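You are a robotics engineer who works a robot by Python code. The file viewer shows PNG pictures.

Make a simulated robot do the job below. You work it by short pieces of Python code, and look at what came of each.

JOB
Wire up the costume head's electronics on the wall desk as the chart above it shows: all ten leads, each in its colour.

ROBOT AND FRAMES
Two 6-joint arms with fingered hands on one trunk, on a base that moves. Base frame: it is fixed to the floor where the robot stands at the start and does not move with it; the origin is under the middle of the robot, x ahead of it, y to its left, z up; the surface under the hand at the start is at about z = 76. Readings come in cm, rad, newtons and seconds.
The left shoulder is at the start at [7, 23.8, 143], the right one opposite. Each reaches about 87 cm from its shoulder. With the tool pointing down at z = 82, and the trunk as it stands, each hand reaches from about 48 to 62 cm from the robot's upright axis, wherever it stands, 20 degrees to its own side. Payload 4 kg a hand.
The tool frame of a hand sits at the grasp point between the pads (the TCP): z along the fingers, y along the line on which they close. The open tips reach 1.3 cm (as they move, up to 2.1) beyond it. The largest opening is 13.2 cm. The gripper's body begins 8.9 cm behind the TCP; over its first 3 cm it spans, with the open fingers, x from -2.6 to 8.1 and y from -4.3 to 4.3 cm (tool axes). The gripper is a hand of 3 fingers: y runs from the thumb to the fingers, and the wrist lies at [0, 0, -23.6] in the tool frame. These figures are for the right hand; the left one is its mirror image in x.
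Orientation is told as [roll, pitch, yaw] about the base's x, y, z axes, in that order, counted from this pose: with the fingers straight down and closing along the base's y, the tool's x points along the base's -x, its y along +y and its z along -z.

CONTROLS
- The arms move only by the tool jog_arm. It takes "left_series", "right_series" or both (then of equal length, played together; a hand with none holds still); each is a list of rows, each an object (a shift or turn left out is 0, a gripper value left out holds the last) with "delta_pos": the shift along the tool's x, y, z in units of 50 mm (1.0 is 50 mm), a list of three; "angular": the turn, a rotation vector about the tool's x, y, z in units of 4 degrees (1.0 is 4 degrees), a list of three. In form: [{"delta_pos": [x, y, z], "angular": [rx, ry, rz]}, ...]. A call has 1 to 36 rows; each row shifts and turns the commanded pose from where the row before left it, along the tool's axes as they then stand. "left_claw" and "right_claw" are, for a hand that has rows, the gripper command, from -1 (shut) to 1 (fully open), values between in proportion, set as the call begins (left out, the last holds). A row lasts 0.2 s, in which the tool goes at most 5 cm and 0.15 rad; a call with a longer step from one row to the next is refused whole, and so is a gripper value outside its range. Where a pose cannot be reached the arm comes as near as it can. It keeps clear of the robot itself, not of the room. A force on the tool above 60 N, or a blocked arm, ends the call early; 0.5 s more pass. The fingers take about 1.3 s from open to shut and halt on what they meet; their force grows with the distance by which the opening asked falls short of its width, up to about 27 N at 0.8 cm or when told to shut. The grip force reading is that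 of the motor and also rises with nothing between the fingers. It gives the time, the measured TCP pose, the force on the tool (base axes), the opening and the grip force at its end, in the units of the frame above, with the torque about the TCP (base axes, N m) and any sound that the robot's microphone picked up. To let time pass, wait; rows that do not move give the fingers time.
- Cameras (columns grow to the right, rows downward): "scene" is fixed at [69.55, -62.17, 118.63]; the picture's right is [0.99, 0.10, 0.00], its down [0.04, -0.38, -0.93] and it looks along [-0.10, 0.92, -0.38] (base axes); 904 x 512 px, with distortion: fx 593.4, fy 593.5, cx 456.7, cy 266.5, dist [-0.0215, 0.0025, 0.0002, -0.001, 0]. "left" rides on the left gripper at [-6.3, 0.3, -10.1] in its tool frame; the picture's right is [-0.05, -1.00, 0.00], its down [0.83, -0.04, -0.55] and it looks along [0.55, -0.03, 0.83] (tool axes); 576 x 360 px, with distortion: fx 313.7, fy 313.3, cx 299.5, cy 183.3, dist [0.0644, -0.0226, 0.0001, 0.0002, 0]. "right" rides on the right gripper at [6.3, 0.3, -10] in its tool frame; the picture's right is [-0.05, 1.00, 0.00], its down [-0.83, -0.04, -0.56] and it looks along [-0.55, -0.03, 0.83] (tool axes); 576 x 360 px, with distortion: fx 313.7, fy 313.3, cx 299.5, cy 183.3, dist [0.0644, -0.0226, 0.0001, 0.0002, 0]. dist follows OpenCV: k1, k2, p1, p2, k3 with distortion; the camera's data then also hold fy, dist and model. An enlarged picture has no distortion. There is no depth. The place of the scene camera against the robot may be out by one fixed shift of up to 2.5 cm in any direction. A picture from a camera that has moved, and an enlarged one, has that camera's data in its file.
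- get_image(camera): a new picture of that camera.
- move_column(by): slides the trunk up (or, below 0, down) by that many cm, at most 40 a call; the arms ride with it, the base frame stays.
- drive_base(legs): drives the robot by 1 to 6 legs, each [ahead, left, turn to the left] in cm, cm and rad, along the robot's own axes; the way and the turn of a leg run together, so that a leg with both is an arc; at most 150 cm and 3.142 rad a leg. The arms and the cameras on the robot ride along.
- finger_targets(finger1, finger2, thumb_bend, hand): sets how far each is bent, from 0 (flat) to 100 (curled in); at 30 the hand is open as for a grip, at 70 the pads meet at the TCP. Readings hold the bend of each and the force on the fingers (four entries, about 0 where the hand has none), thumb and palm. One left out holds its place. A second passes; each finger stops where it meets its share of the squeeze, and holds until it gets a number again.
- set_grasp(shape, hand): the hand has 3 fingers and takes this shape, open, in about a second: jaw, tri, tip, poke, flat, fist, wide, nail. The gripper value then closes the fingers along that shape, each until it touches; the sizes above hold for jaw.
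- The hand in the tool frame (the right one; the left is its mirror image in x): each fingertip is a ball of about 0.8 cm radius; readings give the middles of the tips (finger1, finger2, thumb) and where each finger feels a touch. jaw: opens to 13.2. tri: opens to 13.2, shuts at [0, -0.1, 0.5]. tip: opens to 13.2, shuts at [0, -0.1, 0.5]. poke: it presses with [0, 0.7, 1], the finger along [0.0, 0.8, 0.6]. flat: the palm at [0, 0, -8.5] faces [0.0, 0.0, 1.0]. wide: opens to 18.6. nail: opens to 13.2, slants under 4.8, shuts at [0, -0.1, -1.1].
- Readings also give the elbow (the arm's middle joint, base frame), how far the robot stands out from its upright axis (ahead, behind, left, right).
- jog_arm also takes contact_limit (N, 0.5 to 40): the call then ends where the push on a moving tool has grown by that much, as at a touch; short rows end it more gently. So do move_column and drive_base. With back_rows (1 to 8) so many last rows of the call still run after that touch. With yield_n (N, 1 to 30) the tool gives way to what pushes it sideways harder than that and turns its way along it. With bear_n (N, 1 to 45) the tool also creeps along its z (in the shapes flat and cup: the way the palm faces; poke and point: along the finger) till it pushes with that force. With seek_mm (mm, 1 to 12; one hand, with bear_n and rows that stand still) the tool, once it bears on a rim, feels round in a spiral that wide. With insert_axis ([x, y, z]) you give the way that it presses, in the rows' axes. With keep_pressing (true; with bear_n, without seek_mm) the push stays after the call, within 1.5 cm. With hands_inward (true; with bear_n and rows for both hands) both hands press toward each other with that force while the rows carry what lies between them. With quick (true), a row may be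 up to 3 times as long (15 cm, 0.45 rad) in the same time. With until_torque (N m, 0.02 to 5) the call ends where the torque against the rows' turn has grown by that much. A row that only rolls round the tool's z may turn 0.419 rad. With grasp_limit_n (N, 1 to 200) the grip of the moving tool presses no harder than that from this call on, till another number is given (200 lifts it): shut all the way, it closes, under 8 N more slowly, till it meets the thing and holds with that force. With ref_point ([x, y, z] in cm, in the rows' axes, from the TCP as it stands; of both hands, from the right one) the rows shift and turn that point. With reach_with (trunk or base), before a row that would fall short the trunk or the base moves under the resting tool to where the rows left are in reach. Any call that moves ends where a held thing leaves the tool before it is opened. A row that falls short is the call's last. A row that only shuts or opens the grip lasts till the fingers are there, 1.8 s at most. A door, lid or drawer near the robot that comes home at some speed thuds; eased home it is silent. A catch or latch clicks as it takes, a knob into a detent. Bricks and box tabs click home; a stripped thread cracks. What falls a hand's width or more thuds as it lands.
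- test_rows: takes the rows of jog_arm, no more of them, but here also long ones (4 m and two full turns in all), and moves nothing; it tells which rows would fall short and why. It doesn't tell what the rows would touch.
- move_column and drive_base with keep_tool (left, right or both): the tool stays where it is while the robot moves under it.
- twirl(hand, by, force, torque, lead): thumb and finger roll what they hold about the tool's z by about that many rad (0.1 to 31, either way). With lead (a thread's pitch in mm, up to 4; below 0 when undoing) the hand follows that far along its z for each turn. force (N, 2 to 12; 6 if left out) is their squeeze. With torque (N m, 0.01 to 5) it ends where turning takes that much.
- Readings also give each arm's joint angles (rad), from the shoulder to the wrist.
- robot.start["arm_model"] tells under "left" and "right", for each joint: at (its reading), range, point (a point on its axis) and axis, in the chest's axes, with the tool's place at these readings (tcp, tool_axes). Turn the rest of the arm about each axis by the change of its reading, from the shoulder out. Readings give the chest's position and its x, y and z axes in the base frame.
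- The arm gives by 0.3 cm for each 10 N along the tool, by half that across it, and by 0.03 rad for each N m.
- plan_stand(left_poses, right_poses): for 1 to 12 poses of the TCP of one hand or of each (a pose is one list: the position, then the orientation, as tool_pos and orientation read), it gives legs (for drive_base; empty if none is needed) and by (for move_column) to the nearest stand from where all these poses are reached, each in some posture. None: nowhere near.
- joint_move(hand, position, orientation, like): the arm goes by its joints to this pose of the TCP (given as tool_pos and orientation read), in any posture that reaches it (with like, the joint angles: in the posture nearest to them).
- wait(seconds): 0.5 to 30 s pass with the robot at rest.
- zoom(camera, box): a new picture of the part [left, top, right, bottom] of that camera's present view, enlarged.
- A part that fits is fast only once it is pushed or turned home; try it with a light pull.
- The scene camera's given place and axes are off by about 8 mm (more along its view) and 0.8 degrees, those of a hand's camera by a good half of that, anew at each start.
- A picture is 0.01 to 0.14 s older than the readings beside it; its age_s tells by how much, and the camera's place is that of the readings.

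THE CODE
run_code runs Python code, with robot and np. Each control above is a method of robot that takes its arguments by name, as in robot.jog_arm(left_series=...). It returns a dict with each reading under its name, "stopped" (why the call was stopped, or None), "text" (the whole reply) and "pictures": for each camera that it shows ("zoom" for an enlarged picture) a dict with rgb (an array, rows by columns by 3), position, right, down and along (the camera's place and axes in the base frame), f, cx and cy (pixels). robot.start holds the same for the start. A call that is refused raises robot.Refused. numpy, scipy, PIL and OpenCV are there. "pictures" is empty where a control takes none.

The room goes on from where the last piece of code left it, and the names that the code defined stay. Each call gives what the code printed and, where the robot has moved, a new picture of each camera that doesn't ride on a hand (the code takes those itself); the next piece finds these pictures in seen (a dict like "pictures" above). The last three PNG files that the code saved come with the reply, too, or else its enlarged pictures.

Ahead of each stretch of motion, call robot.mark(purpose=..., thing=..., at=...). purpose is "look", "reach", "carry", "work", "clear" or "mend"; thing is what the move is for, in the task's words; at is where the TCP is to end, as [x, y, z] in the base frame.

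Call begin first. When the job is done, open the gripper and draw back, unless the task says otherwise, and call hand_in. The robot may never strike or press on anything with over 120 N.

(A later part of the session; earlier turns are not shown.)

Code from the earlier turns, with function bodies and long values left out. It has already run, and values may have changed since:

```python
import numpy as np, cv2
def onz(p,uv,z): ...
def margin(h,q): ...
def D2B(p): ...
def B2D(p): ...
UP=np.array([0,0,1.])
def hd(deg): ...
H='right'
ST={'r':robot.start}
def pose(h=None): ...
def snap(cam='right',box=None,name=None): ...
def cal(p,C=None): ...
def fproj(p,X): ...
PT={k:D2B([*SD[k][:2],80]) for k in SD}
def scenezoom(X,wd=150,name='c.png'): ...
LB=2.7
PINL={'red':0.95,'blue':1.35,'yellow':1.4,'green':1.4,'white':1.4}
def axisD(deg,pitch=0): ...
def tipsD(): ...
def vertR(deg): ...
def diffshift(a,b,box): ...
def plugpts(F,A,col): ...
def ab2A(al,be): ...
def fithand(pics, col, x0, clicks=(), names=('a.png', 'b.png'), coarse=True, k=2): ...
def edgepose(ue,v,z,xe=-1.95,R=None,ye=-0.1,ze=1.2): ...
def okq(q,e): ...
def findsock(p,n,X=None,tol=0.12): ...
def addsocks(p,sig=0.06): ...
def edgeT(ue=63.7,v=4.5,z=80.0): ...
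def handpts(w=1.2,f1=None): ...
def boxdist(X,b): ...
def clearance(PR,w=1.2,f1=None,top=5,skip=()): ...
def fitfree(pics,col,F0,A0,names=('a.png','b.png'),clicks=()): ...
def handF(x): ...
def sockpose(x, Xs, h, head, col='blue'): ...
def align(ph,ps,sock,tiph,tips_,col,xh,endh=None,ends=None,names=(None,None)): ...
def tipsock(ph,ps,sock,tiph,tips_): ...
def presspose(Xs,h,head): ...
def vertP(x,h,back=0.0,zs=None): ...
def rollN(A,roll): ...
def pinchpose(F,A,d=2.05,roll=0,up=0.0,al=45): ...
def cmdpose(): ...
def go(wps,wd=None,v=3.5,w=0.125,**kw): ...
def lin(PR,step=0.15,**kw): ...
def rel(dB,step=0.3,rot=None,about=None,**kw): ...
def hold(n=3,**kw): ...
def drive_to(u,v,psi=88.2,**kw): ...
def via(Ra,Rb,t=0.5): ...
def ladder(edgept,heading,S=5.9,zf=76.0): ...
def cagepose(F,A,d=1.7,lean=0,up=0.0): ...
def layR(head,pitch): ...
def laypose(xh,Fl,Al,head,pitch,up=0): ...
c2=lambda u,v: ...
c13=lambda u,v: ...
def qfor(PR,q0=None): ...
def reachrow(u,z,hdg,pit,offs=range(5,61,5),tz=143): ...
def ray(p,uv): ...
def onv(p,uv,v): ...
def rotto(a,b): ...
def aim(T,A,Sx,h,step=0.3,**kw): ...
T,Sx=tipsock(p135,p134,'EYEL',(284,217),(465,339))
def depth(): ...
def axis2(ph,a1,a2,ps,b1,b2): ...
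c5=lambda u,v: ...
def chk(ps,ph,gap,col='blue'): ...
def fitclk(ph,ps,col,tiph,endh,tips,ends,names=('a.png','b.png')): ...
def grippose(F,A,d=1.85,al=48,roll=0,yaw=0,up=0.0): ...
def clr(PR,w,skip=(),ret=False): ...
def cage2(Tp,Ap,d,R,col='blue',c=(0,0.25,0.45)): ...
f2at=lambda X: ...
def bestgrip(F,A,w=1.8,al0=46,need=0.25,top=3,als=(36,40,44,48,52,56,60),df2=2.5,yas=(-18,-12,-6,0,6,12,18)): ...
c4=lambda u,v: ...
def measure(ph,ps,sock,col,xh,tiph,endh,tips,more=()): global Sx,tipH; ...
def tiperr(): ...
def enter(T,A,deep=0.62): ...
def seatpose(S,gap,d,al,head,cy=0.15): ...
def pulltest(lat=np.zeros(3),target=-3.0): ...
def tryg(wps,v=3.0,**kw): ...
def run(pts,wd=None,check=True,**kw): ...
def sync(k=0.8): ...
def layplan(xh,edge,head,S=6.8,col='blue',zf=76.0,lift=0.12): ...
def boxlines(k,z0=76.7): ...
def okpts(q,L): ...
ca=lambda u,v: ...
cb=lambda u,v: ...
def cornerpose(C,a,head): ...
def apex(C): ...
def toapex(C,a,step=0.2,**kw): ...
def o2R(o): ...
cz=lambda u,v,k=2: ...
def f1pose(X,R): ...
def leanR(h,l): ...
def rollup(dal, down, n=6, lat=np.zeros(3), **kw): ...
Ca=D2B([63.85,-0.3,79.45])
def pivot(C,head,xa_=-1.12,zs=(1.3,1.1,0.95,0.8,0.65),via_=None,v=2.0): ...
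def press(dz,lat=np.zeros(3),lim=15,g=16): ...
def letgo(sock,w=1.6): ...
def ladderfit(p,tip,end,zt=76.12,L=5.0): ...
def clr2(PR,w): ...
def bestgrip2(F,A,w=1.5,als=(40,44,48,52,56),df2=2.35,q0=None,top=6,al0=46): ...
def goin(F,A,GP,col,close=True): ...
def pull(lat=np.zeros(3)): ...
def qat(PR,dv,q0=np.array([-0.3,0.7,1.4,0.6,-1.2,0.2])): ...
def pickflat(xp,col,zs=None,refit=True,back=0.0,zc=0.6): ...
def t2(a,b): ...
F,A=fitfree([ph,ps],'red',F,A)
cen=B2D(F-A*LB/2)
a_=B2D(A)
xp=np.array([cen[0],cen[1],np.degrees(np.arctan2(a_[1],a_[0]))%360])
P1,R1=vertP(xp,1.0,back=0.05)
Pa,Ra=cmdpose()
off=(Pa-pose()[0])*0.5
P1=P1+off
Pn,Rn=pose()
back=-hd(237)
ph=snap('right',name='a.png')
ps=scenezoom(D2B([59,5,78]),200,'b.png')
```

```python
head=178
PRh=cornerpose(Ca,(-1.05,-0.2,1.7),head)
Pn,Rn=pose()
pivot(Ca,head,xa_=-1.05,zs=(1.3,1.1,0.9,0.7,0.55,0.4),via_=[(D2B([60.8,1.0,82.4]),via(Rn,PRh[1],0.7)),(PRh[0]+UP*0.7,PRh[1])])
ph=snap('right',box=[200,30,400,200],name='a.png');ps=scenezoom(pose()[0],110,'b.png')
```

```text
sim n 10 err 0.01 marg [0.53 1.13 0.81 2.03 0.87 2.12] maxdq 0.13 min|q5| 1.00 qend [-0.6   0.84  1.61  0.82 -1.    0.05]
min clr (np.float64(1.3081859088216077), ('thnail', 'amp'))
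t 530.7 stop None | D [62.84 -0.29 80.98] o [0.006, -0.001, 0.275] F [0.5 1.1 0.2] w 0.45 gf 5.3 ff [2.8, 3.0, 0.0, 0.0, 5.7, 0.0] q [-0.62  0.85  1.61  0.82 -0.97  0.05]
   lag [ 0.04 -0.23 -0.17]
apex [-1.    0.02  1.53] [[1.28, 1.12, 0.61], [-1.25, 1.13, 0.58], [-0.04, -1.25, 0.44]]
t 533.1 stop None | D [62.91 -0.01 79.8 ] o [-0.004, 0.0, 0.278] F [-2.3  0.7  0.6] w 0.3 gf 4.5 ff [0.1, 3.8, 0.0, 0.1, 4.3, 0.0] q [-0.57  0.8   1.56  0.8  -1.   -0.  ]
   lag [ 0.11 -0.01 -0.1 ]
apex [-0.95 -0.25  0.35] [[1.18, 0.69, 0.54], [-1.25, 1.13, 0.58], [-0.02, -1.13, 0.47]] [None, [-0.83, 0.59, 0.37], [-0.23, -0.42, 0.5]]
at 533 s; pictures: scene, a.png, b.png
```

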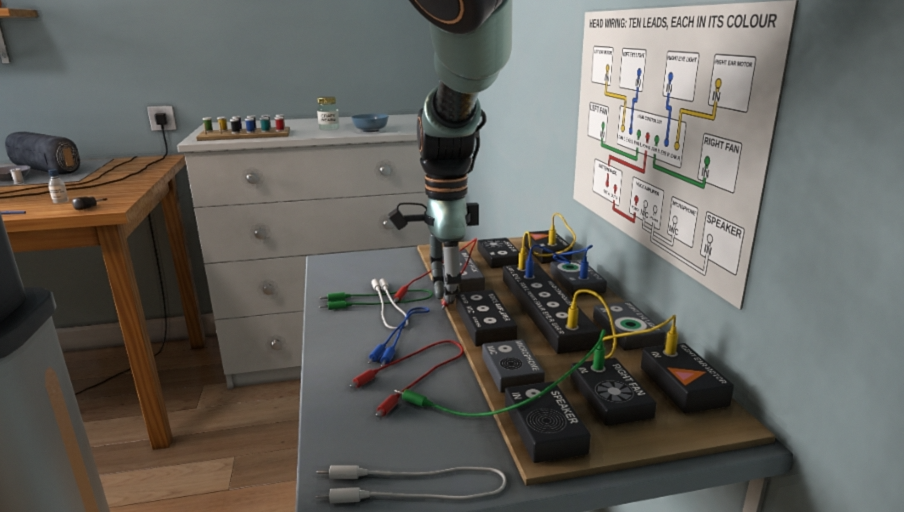

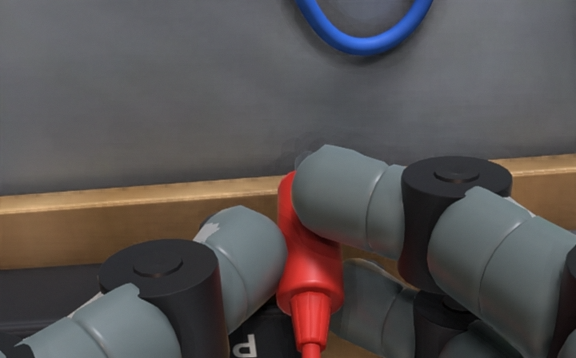

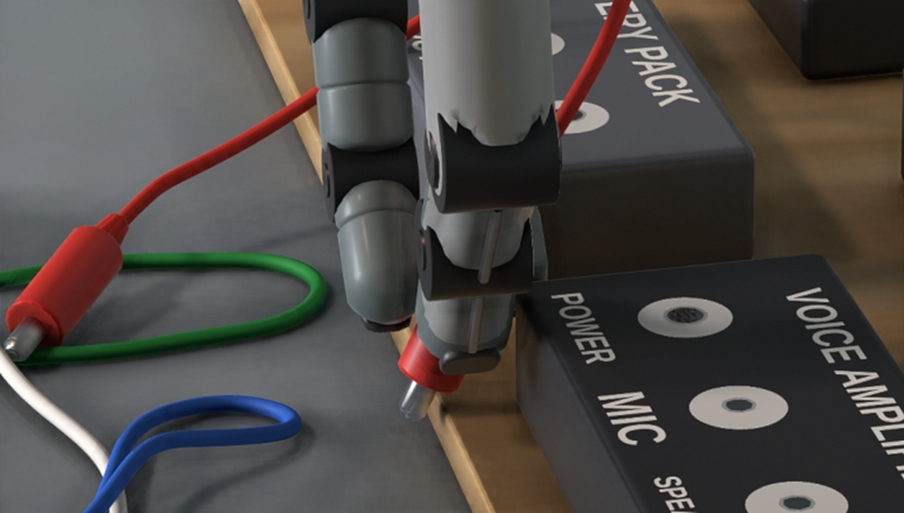

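```python
xh=fithand([ph,ps],'red',np.array([-0.1,0.1,0.9,35,-10.]),clicks=[(1,'tip',(407,418)),(0,'end',(312,345))])
for hh in (-100,-70,-40,-10,20,50):
    PR=sockpose(xh,PT['POWER'],2.0,hh,'red');q,e,m=qfor(PR);PR0=sockpose(xh,PT['POWER'],0.2,hh,'red');print(hh,q.round(2),round(e,2),round(m,2),clr(PR0,1.2,ret=True),B2D(PR[1][:,0]).round(2),B2D(PR[1][:,1]).round(2))
```

```text
in hand [-0.07  0.24  1.02 26.44  1.24] score [np.float64(0.33), np.float64(0.15)] click 0.015
   tip s 0.13 dist 1.41 [ 1.19  0.45 -0.6 ]
   tip s -0.90 dist 1.25 [-0.78  0.91  0.36]
   tip s -0.50 dist 1.39 [ 0.27 -1.36 -0.1 ]
-100 [-0.08  0.84  0.9   0.83 -1.51  1.17] 0.0 0.5 (np.float64(0.529341696644039), ('f1nail', 'ctl')) [ 0.11  0.89 -0.45] [ 0.99 -0.13 -0.02]
-70 [-0.27  0.84  1.2   0.67 -1.45  0.92] 0.0 0.56 (np.float64(0.529341696644039), ('f1nail', 'ctl')) [-0.35  0.82 -0.45] [ 0.92  0.38 -0.02]
-40 [-0.47  0.87  1.44  0.52 -1.29  0.67] 0.0 0.68 (np.float64(0.529341696644039), ('f1nail', 'ctl')) [-0.72  0.54 -0.45] [ 0.61  0.79 -0.02]
-10 [-0.7   0.94  1.59  0.39 -1.03  0.43] 0.0 0.45 (np.float64(0.529341696644039), ('f1nail', 'ctl')) [-0.89  0.11 -0.45] [ 0.13  0.99 -0.02]
20 [-0.91  1.03  1.62  0.24 -0.68  0.23] 0.0 0.24 (np.float64(0.529341696644039), ('f1nail', 'ctl')) [-0.82 -0.35 -0.45] [-0.38  0.92 -0.02]
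50 [-1.05  1.11  1.54  0.01 -0.29  0.07] 0.0 0.1 (np.float64(0.529341696644039), ('f1nail', 'ctl')) [-0.54 -0.72 -0.45] [-0.79  0.61 -0.02]
at 533 s; pictures: a.png, b.png
```

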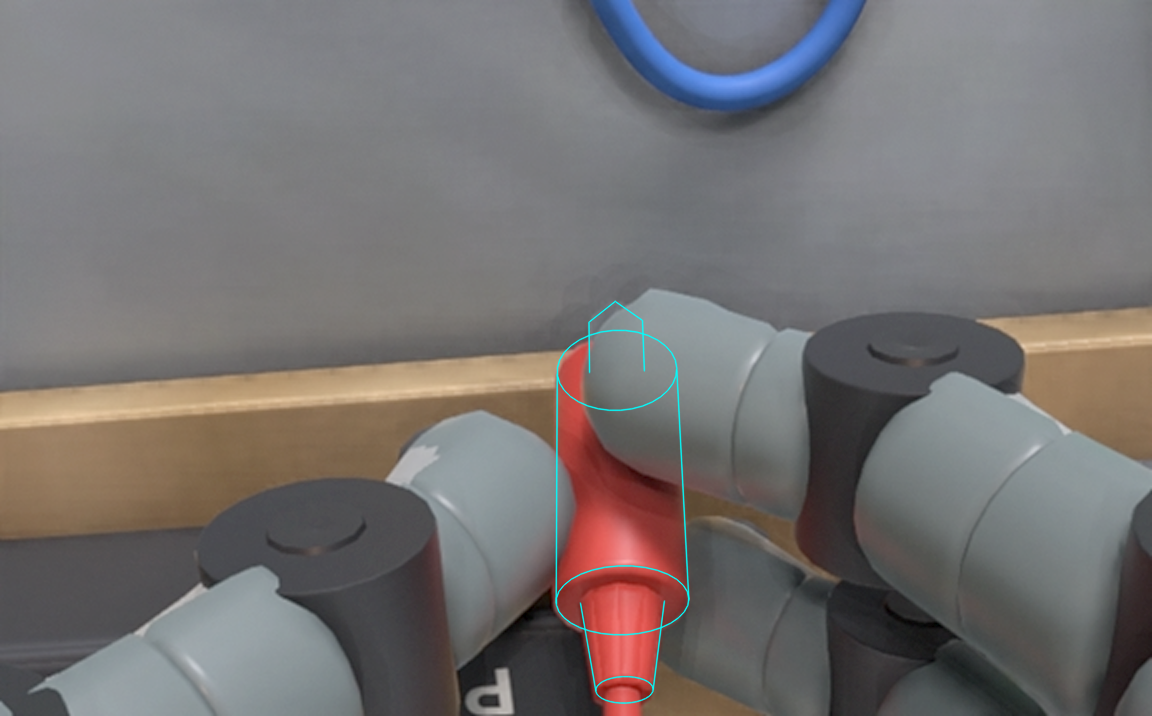

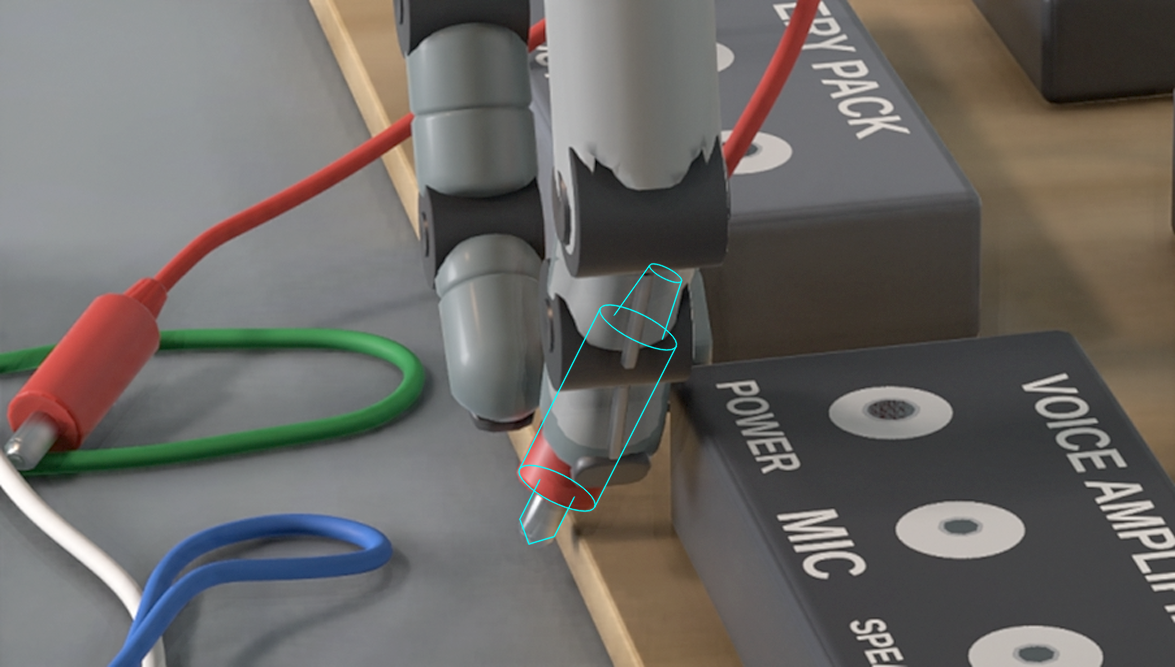

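```python
for hh in (0,20,35,50,65,80,95):
    PR=sockpose(xh,PT['batA'],2.0,hh,'red');q,e,m=qfor(PR);PR0=sockpose(xh,PT['batA'],0.2,hh,'red');print(hh,q.round(2),round(e,2),margin(H,q).round(2),clr(PR0,1.2,ret=True))
ps_=scenezoom(D2B([63,7,80]),260,'a.png')
```

```text
0 [-0.22  0.51  1.55  0.04 -1.34  0.03] 0.0 [0.93 0.91 0.97 2.82 0.67 2.98] (np.float64(0.5551252532697077), ('f1nail', 'bat'))
20 [-0.35  0.58  1.62  0.09 -1.14 -0.22] 0.0 [0.8  0.99 0.89 2.77 0.86 2.78] (np.float64(0.5551252532697077), ('f1nail', 'bat'))
35 [-0.44  0.66  1.65  0.17 -0.98 -0.42] 0.0 [0.71 1.06 0.86 2.69 1.03 2.59] (np.float64(0.5551252532697077), ('f1nail', 'bat'))
50 [-0.51  0.74  1.65  0.29 -0.81 -0.65] 0.0 [0.64 1.14 0.87 2.58 1.2  2.36] (np.float64(0.5551252532697077), ('f1nail', 'bat'))
65 [-0.56  0.81  1.61  0.47 -0.64 -0.95] 0.0 [0.59 1.21 0.9  2.4  1.36 2.05] (np.float64(0.5551252532697077), ('f1nail', 'bat'))
80 [-0.58  0.87  1.55  0.76 -0.53 -1.4 ] 0.0 [0.57 1.27 0.96 2.1  1.48 1.6 ] (np.float64(0.5551252532697077), ('f1nail', 'bat'))
95 [-0.56  0.91  1.47  1.16 -0.5  -1.98] 0.01 [0.59 1.31 1.04 1.71 1.5  1.02] (np.float64(0.5551252532697077), ('f1nail', 'bat'))
at 536 s; pictures: a.png
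```

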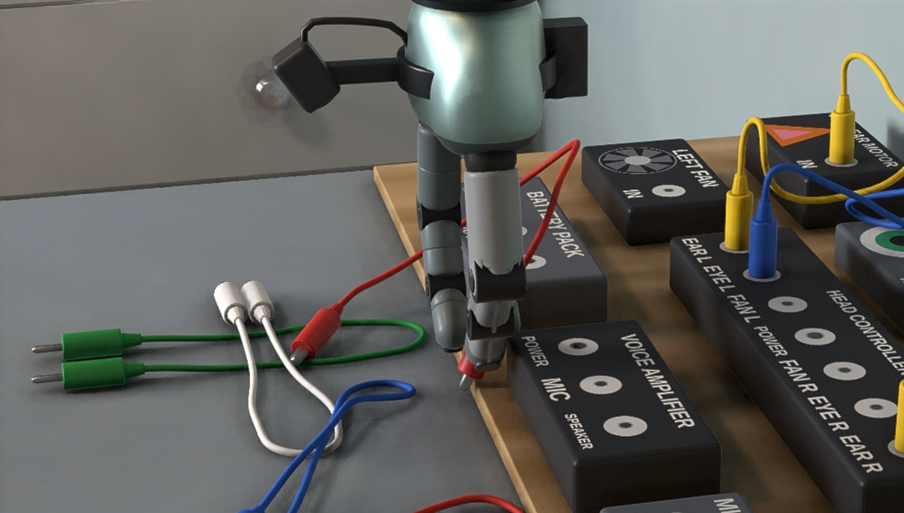

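```python
s='batA';col='red';head=52
PRs=sockpose(xh,PT[s],1.9,head,col)
robot.mark(purpose='carry',thing='red lead: first plug, to battery OUT A',at=sockpose(xh,PT[s],0,head,col)[0].round(1).tolist())
Pn,Rn=cmdpose()
tryg([(Pn+UP*1.5+Rn[:,0]*0.35,Rn),(D2B([63.0,1.0,84.3]),via(Rn,PRs[1],0.3)),(D2B([65,6.5,85.3]),via(Rn,PRs[1],0.85)),(PRs[0]+UP*1.0,PRs[1]),PRs],v=2.4,wd=0,grasp_limit_n=5)
print(ST['r']['right_fingertips'])
ph=snap('right',box=[220,30,412,230],name='a.png'); ps=scenezoom(PT[s]+UP*2.5,110,'b.png')
```

```text
sim n 12 err 0.00 marg [0.43 1.14 0.69 2.06 1.   2.32] maxdq 0.14 min|q5| 0.78 qend [-0.52  0.74  1.64  0.3  -0.78 -0.68]
min clr (np.float64(2.7700649486249005), ('thnail', 'amp'))
t 538.7 stop None | D [66.76 10.55 83.49] o [-0.031, -0.467, 1.282] F [ 0.2 -0.2 -0.8] w 0.45 gf 2.4 ff [0.2, 2.8, 0.0, 0.1, 2.9, 0.1] q [-0.52  0.75  1.63  0.3  -0.77 -0.68]
   lag [ 0.23 -0.06 -0.12]
[[1.21, 0.54, 0.46], [-1.25, 1.13, 0.58], [-0.03, -1.22, 0.36]]
at 539 s; pictures: scene, a.png, b.png
```

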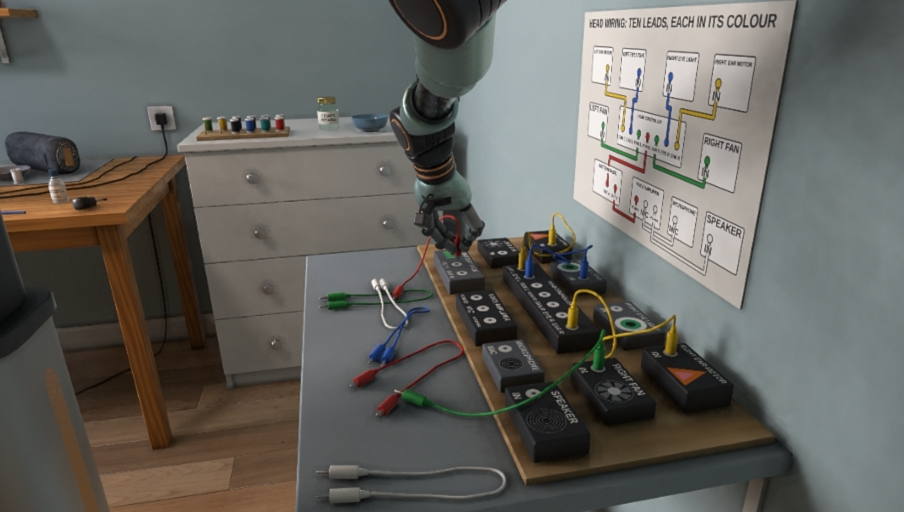

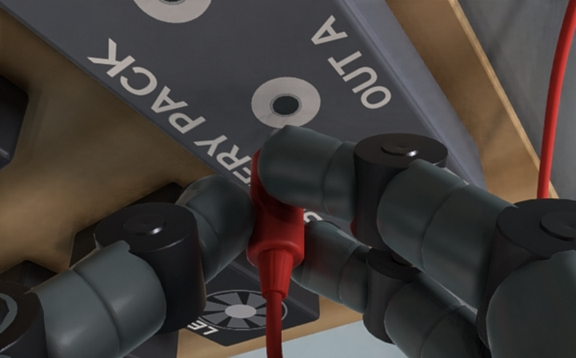

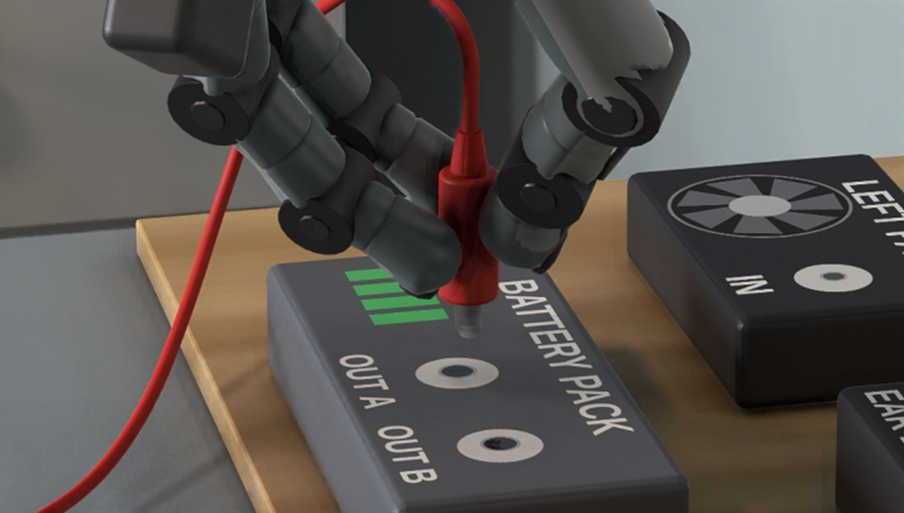

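```python
x2=fithand([ph,ps],col,xh,clicks=[(1,'tip',(469,339)),(1,'end',(468,129)),(0,'end',(274,294))],coarse=False)
print(B2D(cal(ph)['tR']@ab2A(x2[3],x2[4])))
```

```text
in hand [-0.02  0.16  0.98 27.1   2.4 ] score [np.float64(0.29), np.float64(0.37)] click 0.07
   tip s 0.11 dist 1.38 [ 1.18  0.37 -0.62]
   tip s -0.88 dist 1.36 [-0.83  1.    0.38]
   tip s -0.62 dist 1.38 [ 0.27 -1.36 -0.07]
[-0.01485647  0.00351118 -0.99988347]
at 539 s; pictures: a.png, b.png
```

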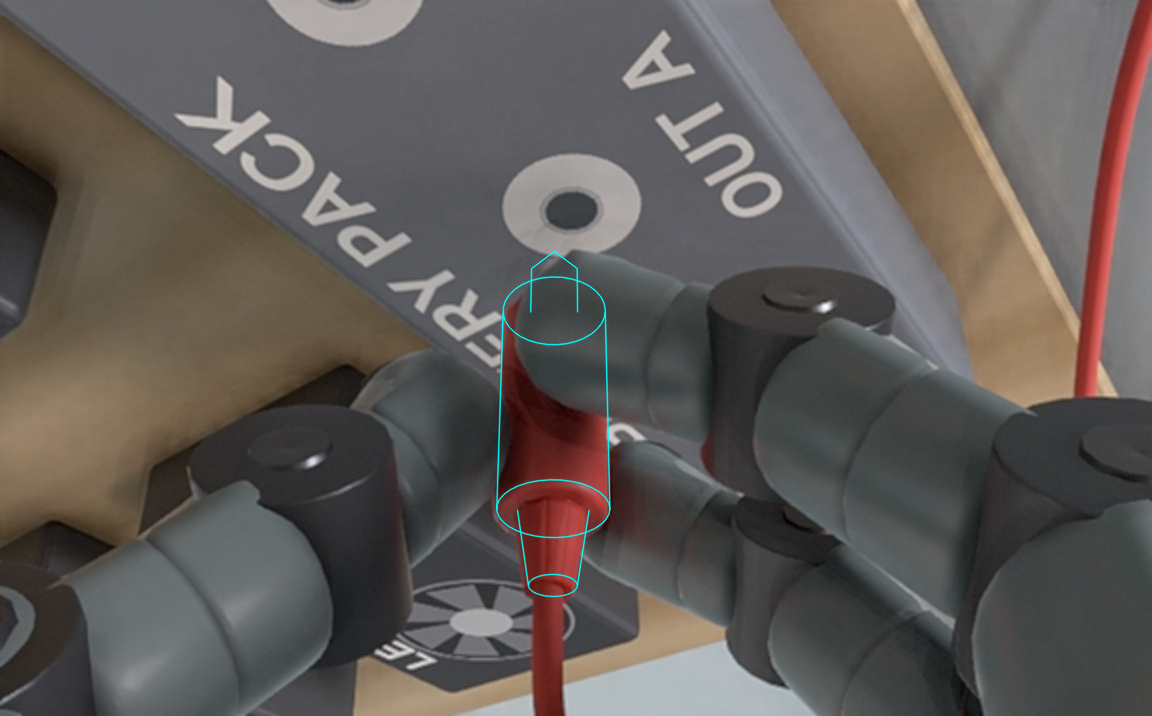

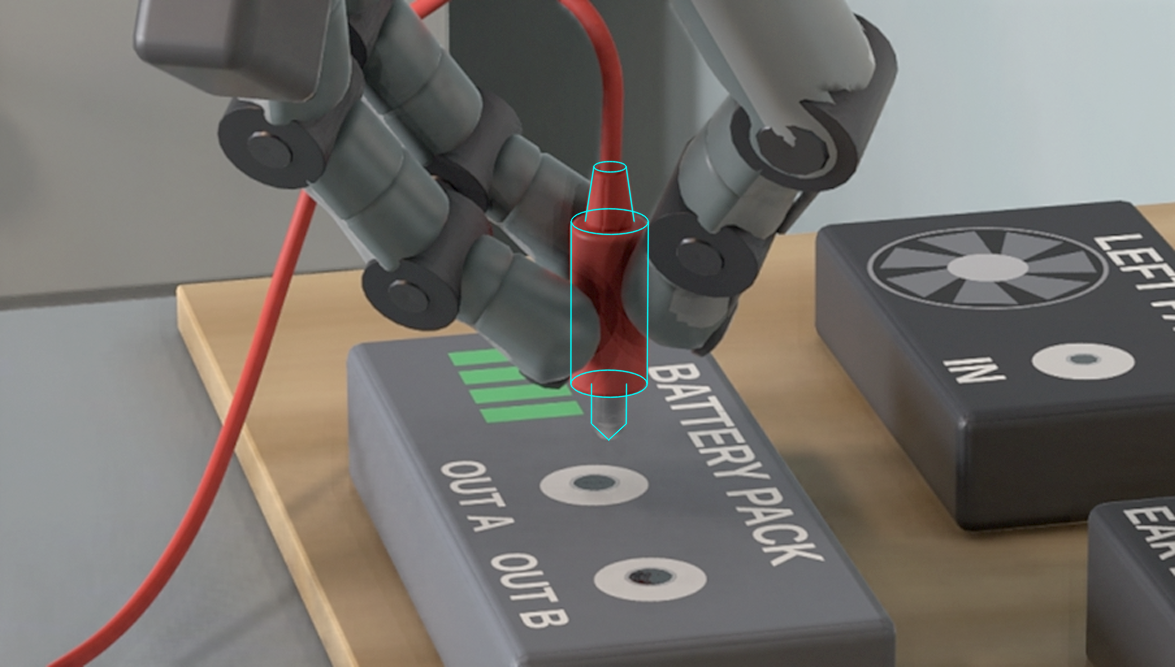

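```python
qh=cal(ph);F_,A_=handF(x2);Tt=qh['tp']+qh['tR']@(F_+A_*PINL[col]);tiph=fproj(qh,Tt)[0];print(tiph)
T,A,xh=measure(ph,ps,s,col,x2,tuple(tiph),(274,294),(469,339),more=[(1,'end',(468,129))])
robot.mark(purpose='work',thing='red plug into battery OUT A',at=sockpose(xh,Sx,0,head,col)[0].round(1).tolist())
d=enter(T,A,deep=0.45)
ph=snap('right'); ps=scenezoom(PT[s]+UP*1.5,80,'b.png');chk(ps,ph,0.95-d,col);print(ST['r']['right_fingertips'],ST['r'].get('right_touch'))
```

```text
[276.70168244 125.2174437 ]
tip-socket [ 0.2  -0.15  0.76] [[285.3, 103.6], [456.6, 372.7]]
in hand [-0.02  0.16  0.98 27.11  2.38] score [np.float64(0.29), np.float64(0.37)] click 0.069
   tip s 0.11 dist 1.38 [ 1.18  0.37 -0.62]
   tip s -0.88 dist 1.36 [-0.83  1.    0.38]
   tip s -0.62 dist 1.38 [ 0.27 -1.36 -0.07]
axis [-0.015  0.003 -1.   ] sock-PT [ 0.07  0.09 -0.02]
t 540.0 stop None | D [66.39 10.87 83.28] o [-0.041, -0.472, 1.284] F [ 0.1  0.7 -0.1] w 0.45 gf 2.9 ff [0.3, 2.9, 0.0, 0.0, 2.7, 0.1] q [-0.51  0.72  1.63  0.27 -0.78 -0.68]
   lag [-0.01  0.13  0.09]
   tip rel socket [-0.13  0.17  0.55]
t 541.8 stop None | D [66.42 10.64 82.44] o [-0.041, -0.472, 1.283] F [ 0.  -0.3  2.7] w 0.46 gf 4.4 ff [0.6, 3.7, 0.0, 0.1, 4.3, 0.0] q [-0.5   0.7   1.6   0.26 -0.76 -0.71]
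   lag [-0.08 -0.04  0.2 ]
   tip rel socket [-0.1  -0.06 -0.29]
[[1.21, 0.54, 0.46], [-1.18, 1.06, 0.46], [-0.03, -1.22, 0.36]] [[0.75, 0.42, 1.25], [-0.87, 0.5, 0.4], [-0.3, -0.54, 0.49]]
at 542 s; pictures: scene, a.png, b.png
```

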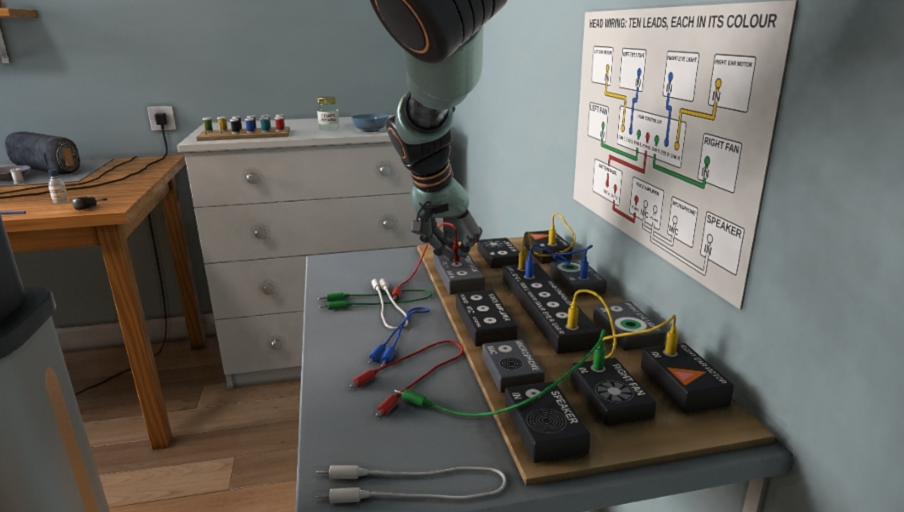

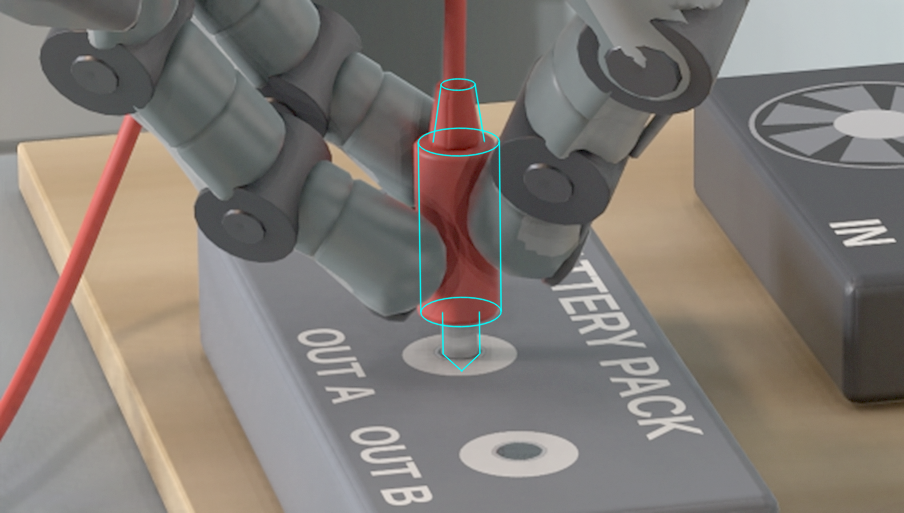

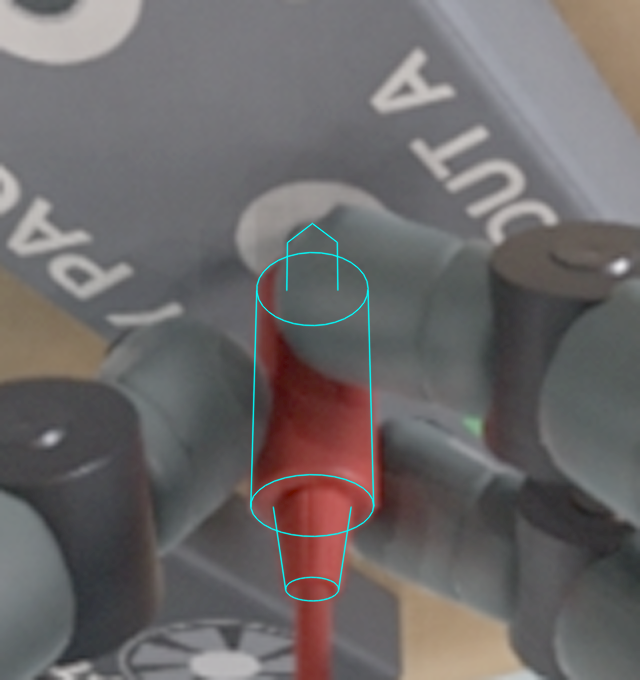

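```python
rollup(5,0.15,n=2,lat=D2B([0.08,0.03,0]),wd=0,grasp_limit_n=8);depth()
press(1.05,lim=14);d=depth()
ph=snap('right'); ps=scenezoom(PT[s]+UP*1.5,80,'b.png');chk(ps,ph,0,col)
```

```text
[-0.44  0.71  1.56  0.4  -0.84 -0.82]
t 545.1 stop None | D [66.59 10.72 82.24] o [-0.038, -0.387, 1.284] F [0.2 0.2 2.3] w 0.29 gf 7.9 ff [0.0, 5.9, 0.0, 0.1, 6.0, 0.1] q [-0.45  0.73  1.57  0.4  -0.83 -0.81]
   lag [0.01 0.01 0.07]
   tip rel socket [-0.1  -0.21 -0.52]
t 547.3 stop None | D [66.53 10.63 81.46] o [-0.04, -0.392, 1.286] F [ 3.9  0.7 10.6] w 0.22 gf 16.1 ff [0.0, 14.3, 0.0, 0.0, 17.4, 0.0] q [-0.44  0.7   1.54  0.39 -0.82 -0.83]
   lag [-0.05 -0.07  0.34]
[[1.2, -0.12, 0.1], [-1.22, 0.97, 0.49], [-0.02, -0.97, 0.27]] [None, [-0.81, 0.64, 0.38], [0.03, -0.28, 0.39]] [1.45938286 1.98938286 1.79938286]
   tip rel socket [-0.14 -0.29 -1.3 ]
at 547 s; pictures: scene, a.png, b.png
```

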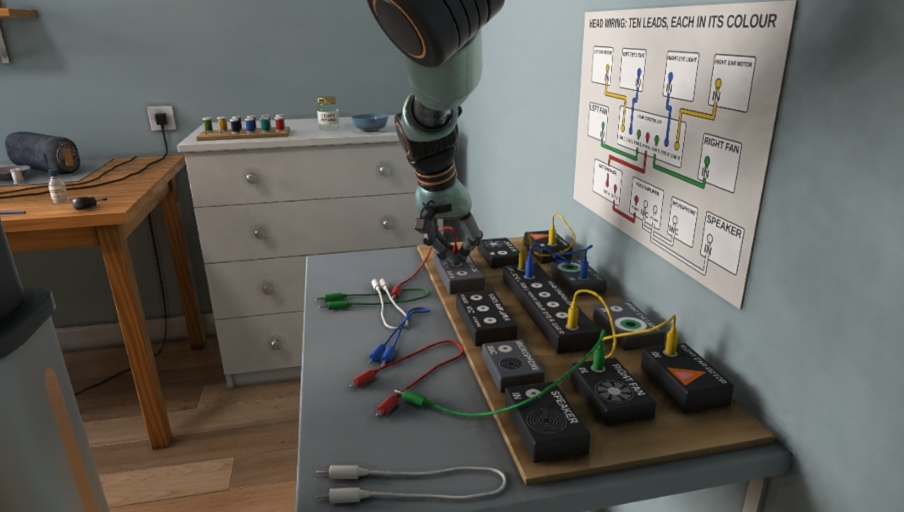

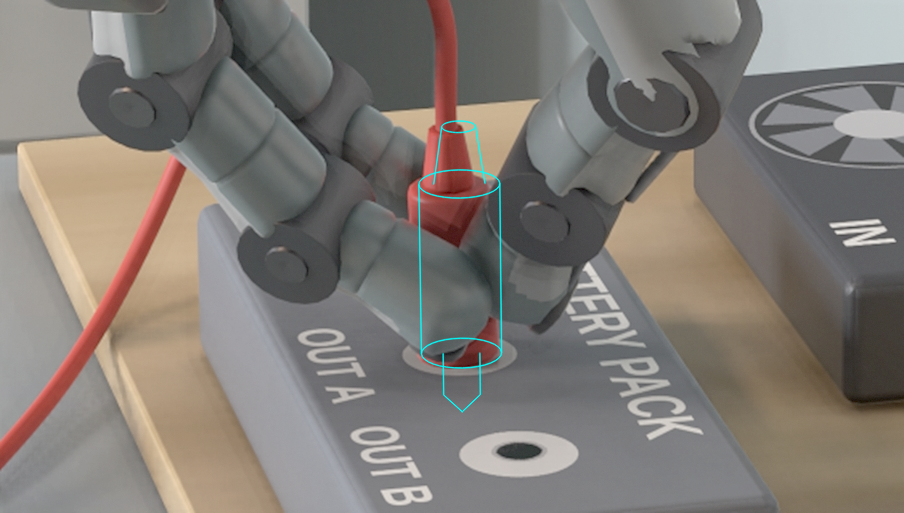

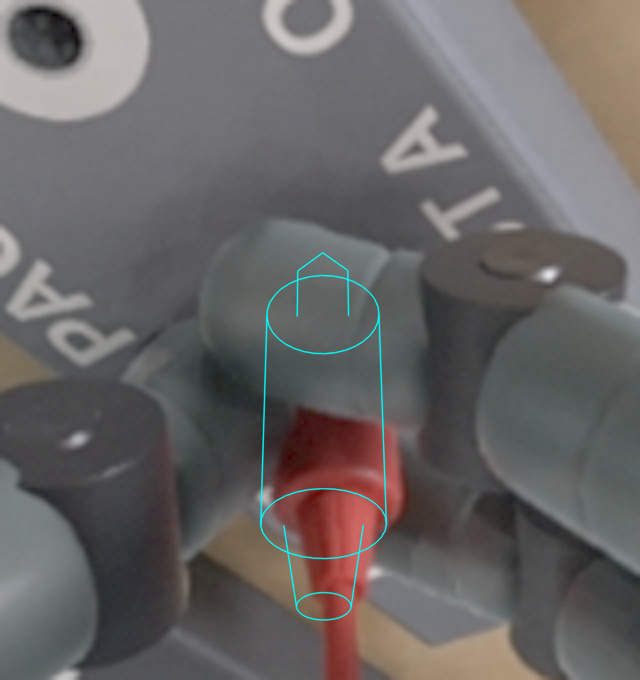

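```python
rel(D2B([0.24,0.05,-0.14]),step=0.15,wd=0,grasp_limit_n=16)
print(ST['r']['right_fingertips'],ST['r'].get('right_touch'),tipsD()[:,2]-Sx[2])
ph=snap('right'); ps=scenezoom(PT[s]+UP*1.5,80,'b.png');chk(ps,ph,0,col)
```

```text
t 550.5 stop None | D [66.71 10.62 81.41] o [-0.038, -0.392, 1.288] F [ 2.  -1.8 13.1] w 0.23 gf 15.9 ff [0.0, 13.3, 0.1, 0.0, 17.4, 0.0] q [-0.44  0.7   1.53  0.39 -0.81 -0.83]
   lag [-0.12 -0.14  0.43]
[[1.2, -0.12, 0.1], [-1.22, 0.97, 0.49], [-0.02, -0.97, 0.27]] [None, [-0.81, 0.71, 0.43], [-0.05, -0.32, 0.43]] [1.40938286 1.93938286 1.74938286]
at 551 s; pictures: scene, a.png, b.png
```

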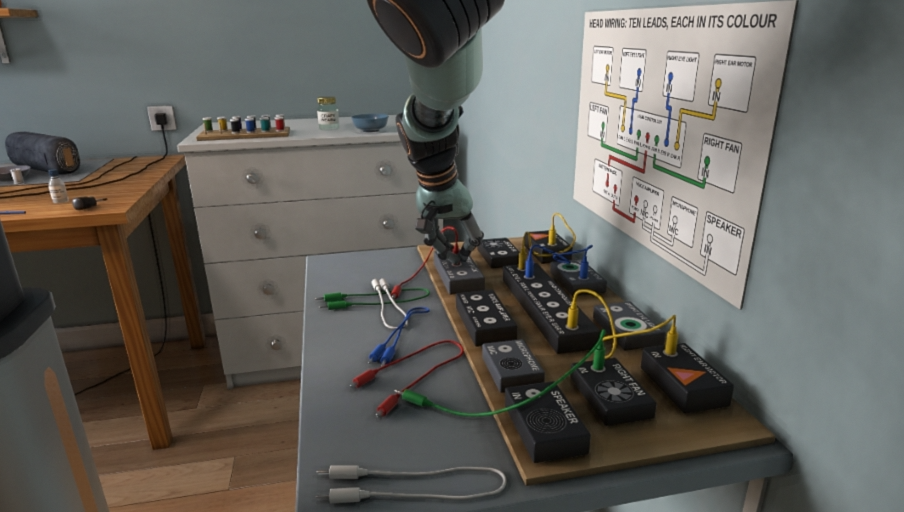

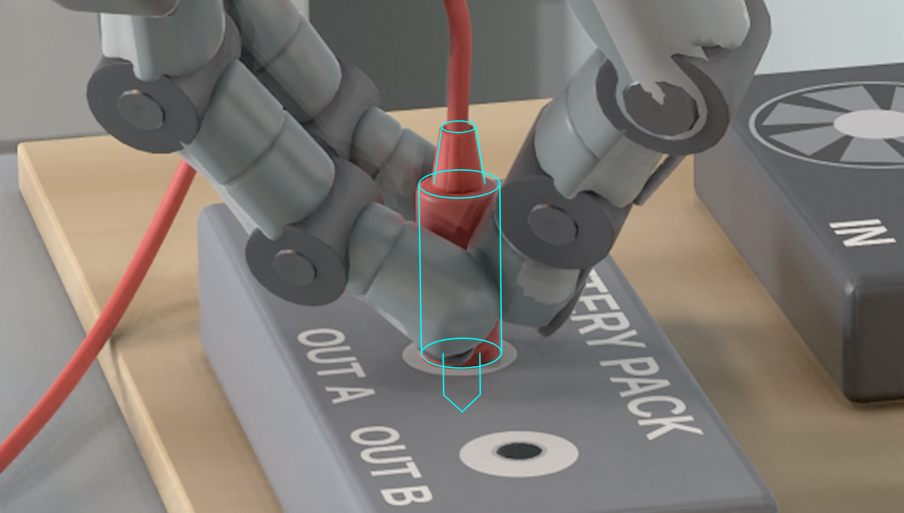

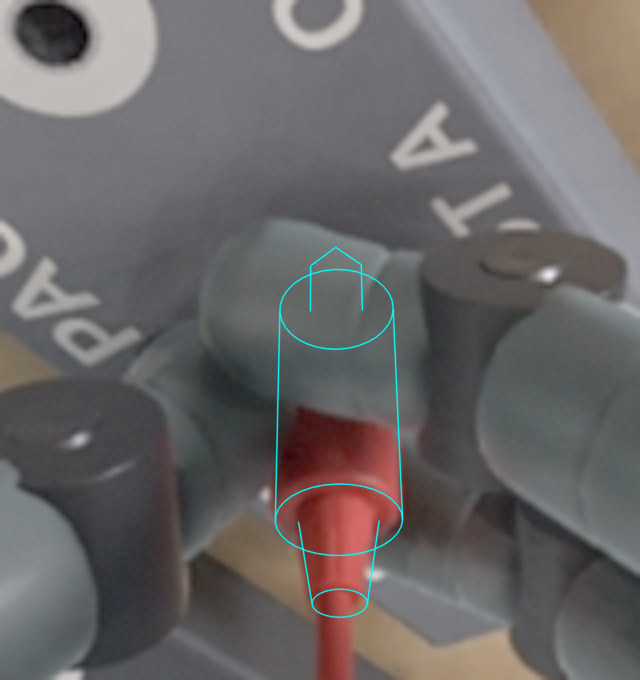

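```python
fz=pull();print('pull',fz)
ph=snap('right'); ps=scenezoom(PT[s]+UP*1.5,80,'b.png');chk(ps,ph,0,col)
ps2=scenezoom(D2B([58,9,79]),200,'c.png')
```

```text
t 554.0 stop None | D [66.66 10.75 81.72] o [-0.038, -0.381, 1.284] F [-2.6  0.2 -1. ] w 0.17 gf 4.7 ff [0.9, 6.2, 0.0, 0.1, 5.1, 0.0] q [-0.44  0.71  1.54  0.4  -0.82 -0.83]
   lag [-0.16 -0.01  0.03]
t 554.7 stop None | D [66.88 10.76 81.77] o [-0.038, -0.381, 1.284] F [-2.3  0.4 -3.6] w 0.14 gf 9.0 ff [1.8, 6.1, 0.0, 0.0, 5.2, 0.1] q [-0.44  0.72  1.55  0.41 -0.82 -0.83]
   lag [ 0.06  0.   -0.1 ]
pull -3.6
at 555 s; pictures: scene, a.png, b.png, c.png
```

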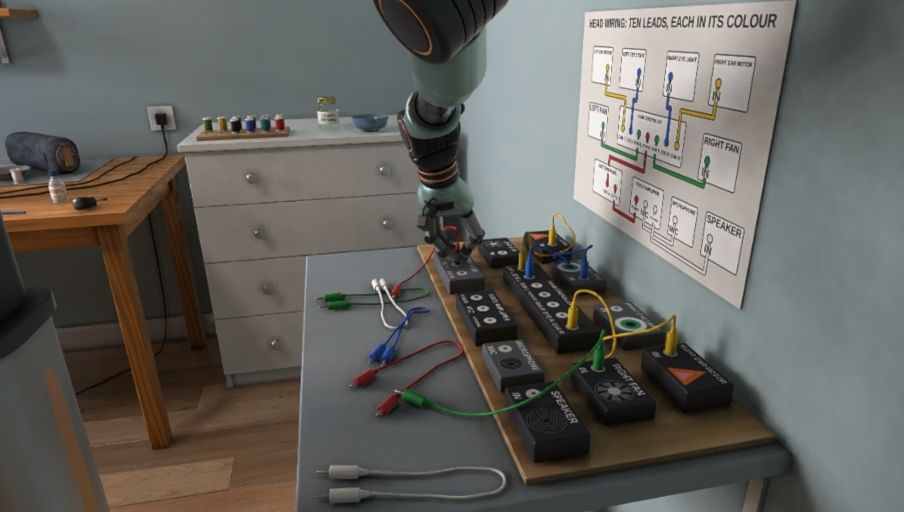

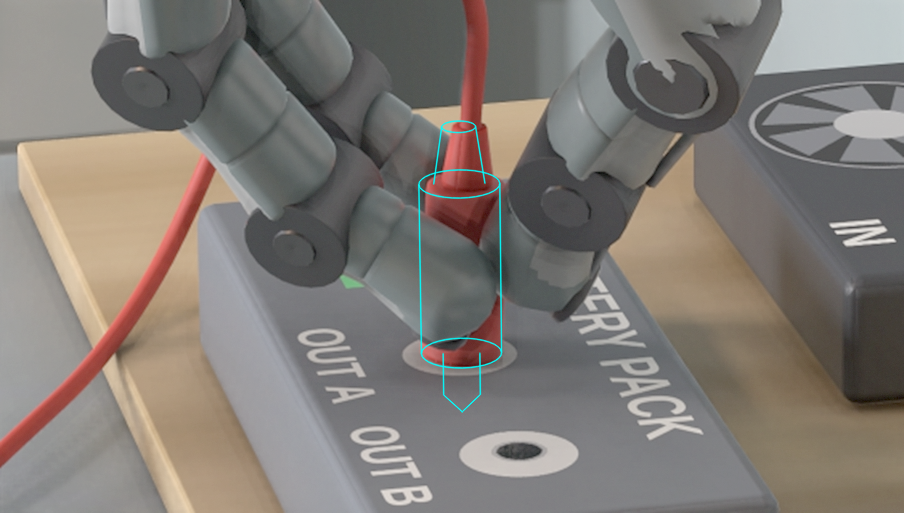

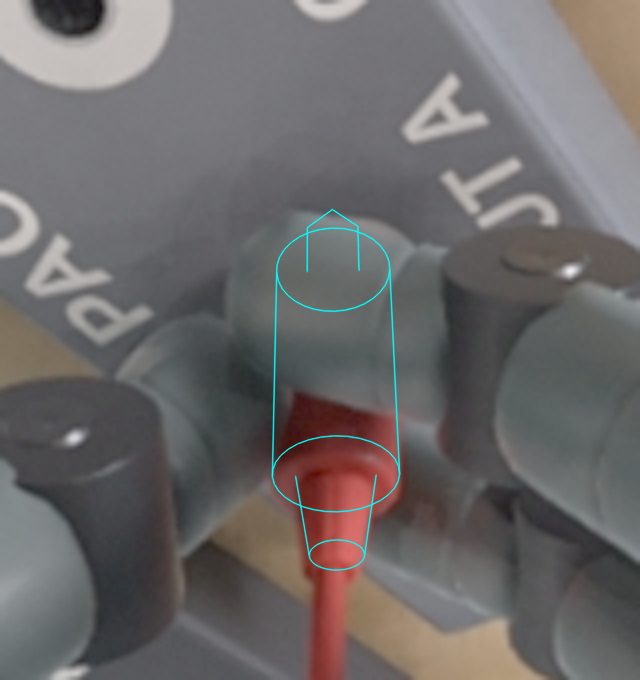

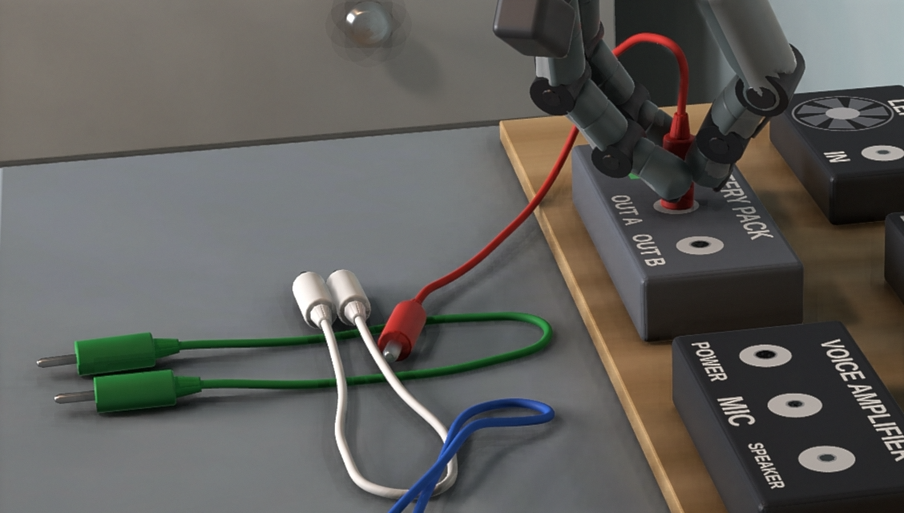

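```python
letgo(s,w=1.8)
q2=cal(ps2);Fp=B2D(onz(q2,(394,348),76.6)[0]);Ep=B2D(onz(q2,(419,299),76.95)[0]);print(Fp,Ep)
hd_=np.degrees(np.arctan2(*(Fp-Ep)[1::-1]))%360;cen=Fp+(Ep-Fp)/np.linalg.norm(Ep-Fp)*1.35;xp=np.array([cen[0],cen[1],hd_]);print(xp)
Pn,Rn=cmdpose();PRh=vertP(xp,4.5)
run([(Pn-Rn[:,2]*t+Rn[:,0]*0.1*t,Rn) for t in (0.5,1.4,2.6)],wd=1.8)
robot.mark(purpose='reach',thing='red lead: second plug',at=vertP(xp,0.9)[0].round(1).tolist())
Pn,Rn=cmdpose()
tryg([(D2B([62,6.5,85.5]),via(Rn,PRh[1],0.5)),(PRh[0]+D2B([0.6,-1.0,1.8]),PRh[1]),PRh],v=3,wd=1.8)
ph=snap('right');ps=scenezoom(D2B([xp[0],xp[1],76.8]),90,'b.png')
A0=axisD(xp[2],8);F,A=fitfree([ph,ps],col,D2B(Fp),A0)
```

```text
t 556.4 stop None | D [66.89 10.81 81.72] o [-0.037, -0.383, 1.286] F [ 0.1 -0.4 -0.2] w 1.96 gf 0.0 ff [0.0, 0.0, 0.0, 0.1, 0.0, 0.0] q [-0.44  0.71  1.54  0.4  -0.82 -0.83]
   lag [0.07 0.05 0.  ]
[55.43058746  7.30524848 76.6       ] [56.7946003  10.60282961 76.95      ]
[ 55.94413563   8.54678133 247.52803532]
t 557.4 stop None | D [66.18  9.79 83.98] o [-0.038, -0.383, 1.284] F [-0.1 -0.7 -0.2] w 1.81 gf 0.0 ff [0.0, 0.0, 0.0, 0.0, 0.0, 0.0] q [-0.53  0.79  1.66  0.41 -0.85 -0.72]
   lag [ 0.08 -0.05 -0.05]
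sim n 6 err 0.01 marg [0.55 0.95 0.73 2.22 0.71 1.81] maxdq 0.15 min|q5| 0.89 qend [-0.31  0.55  1.6   0.55 -1.29 -1.19]
min clr (np.float64(4.481993635977514), ('thnail', 'desk'))
t 559.2 stop None | D [55.73  8.59 80.98] o [0.001, 0.003, 1.49] F [-0.5  0.5 -0.1] w 1.81 gf 0.1 ff [0.1, 0.1, 0.0, 0.1, 0.1, 0.0] q [-0.31  0.56  1.59  0.56 -1.28 -1.2 ]
   lag [-0.18  0.03  0.01]
in hand [-0.24  0.09  4.4  90.81 -3.83] score [np.float64(0.43), np.float64(0.51)] click 0.0
   tip s 1.42 dist 4.23 [ 0.06  1.71 -3.87]
   tip s -1.04 dist 4.20 [ 0.04  1.46 -3.94]
   tip s 0.45 dist 4.34 [-0.18 -1.84 -3.93]
front [55.44  7.54 76.56] heading -108.8 down -1.0
at 559 s; pictures: scene, a.png, b.png
```

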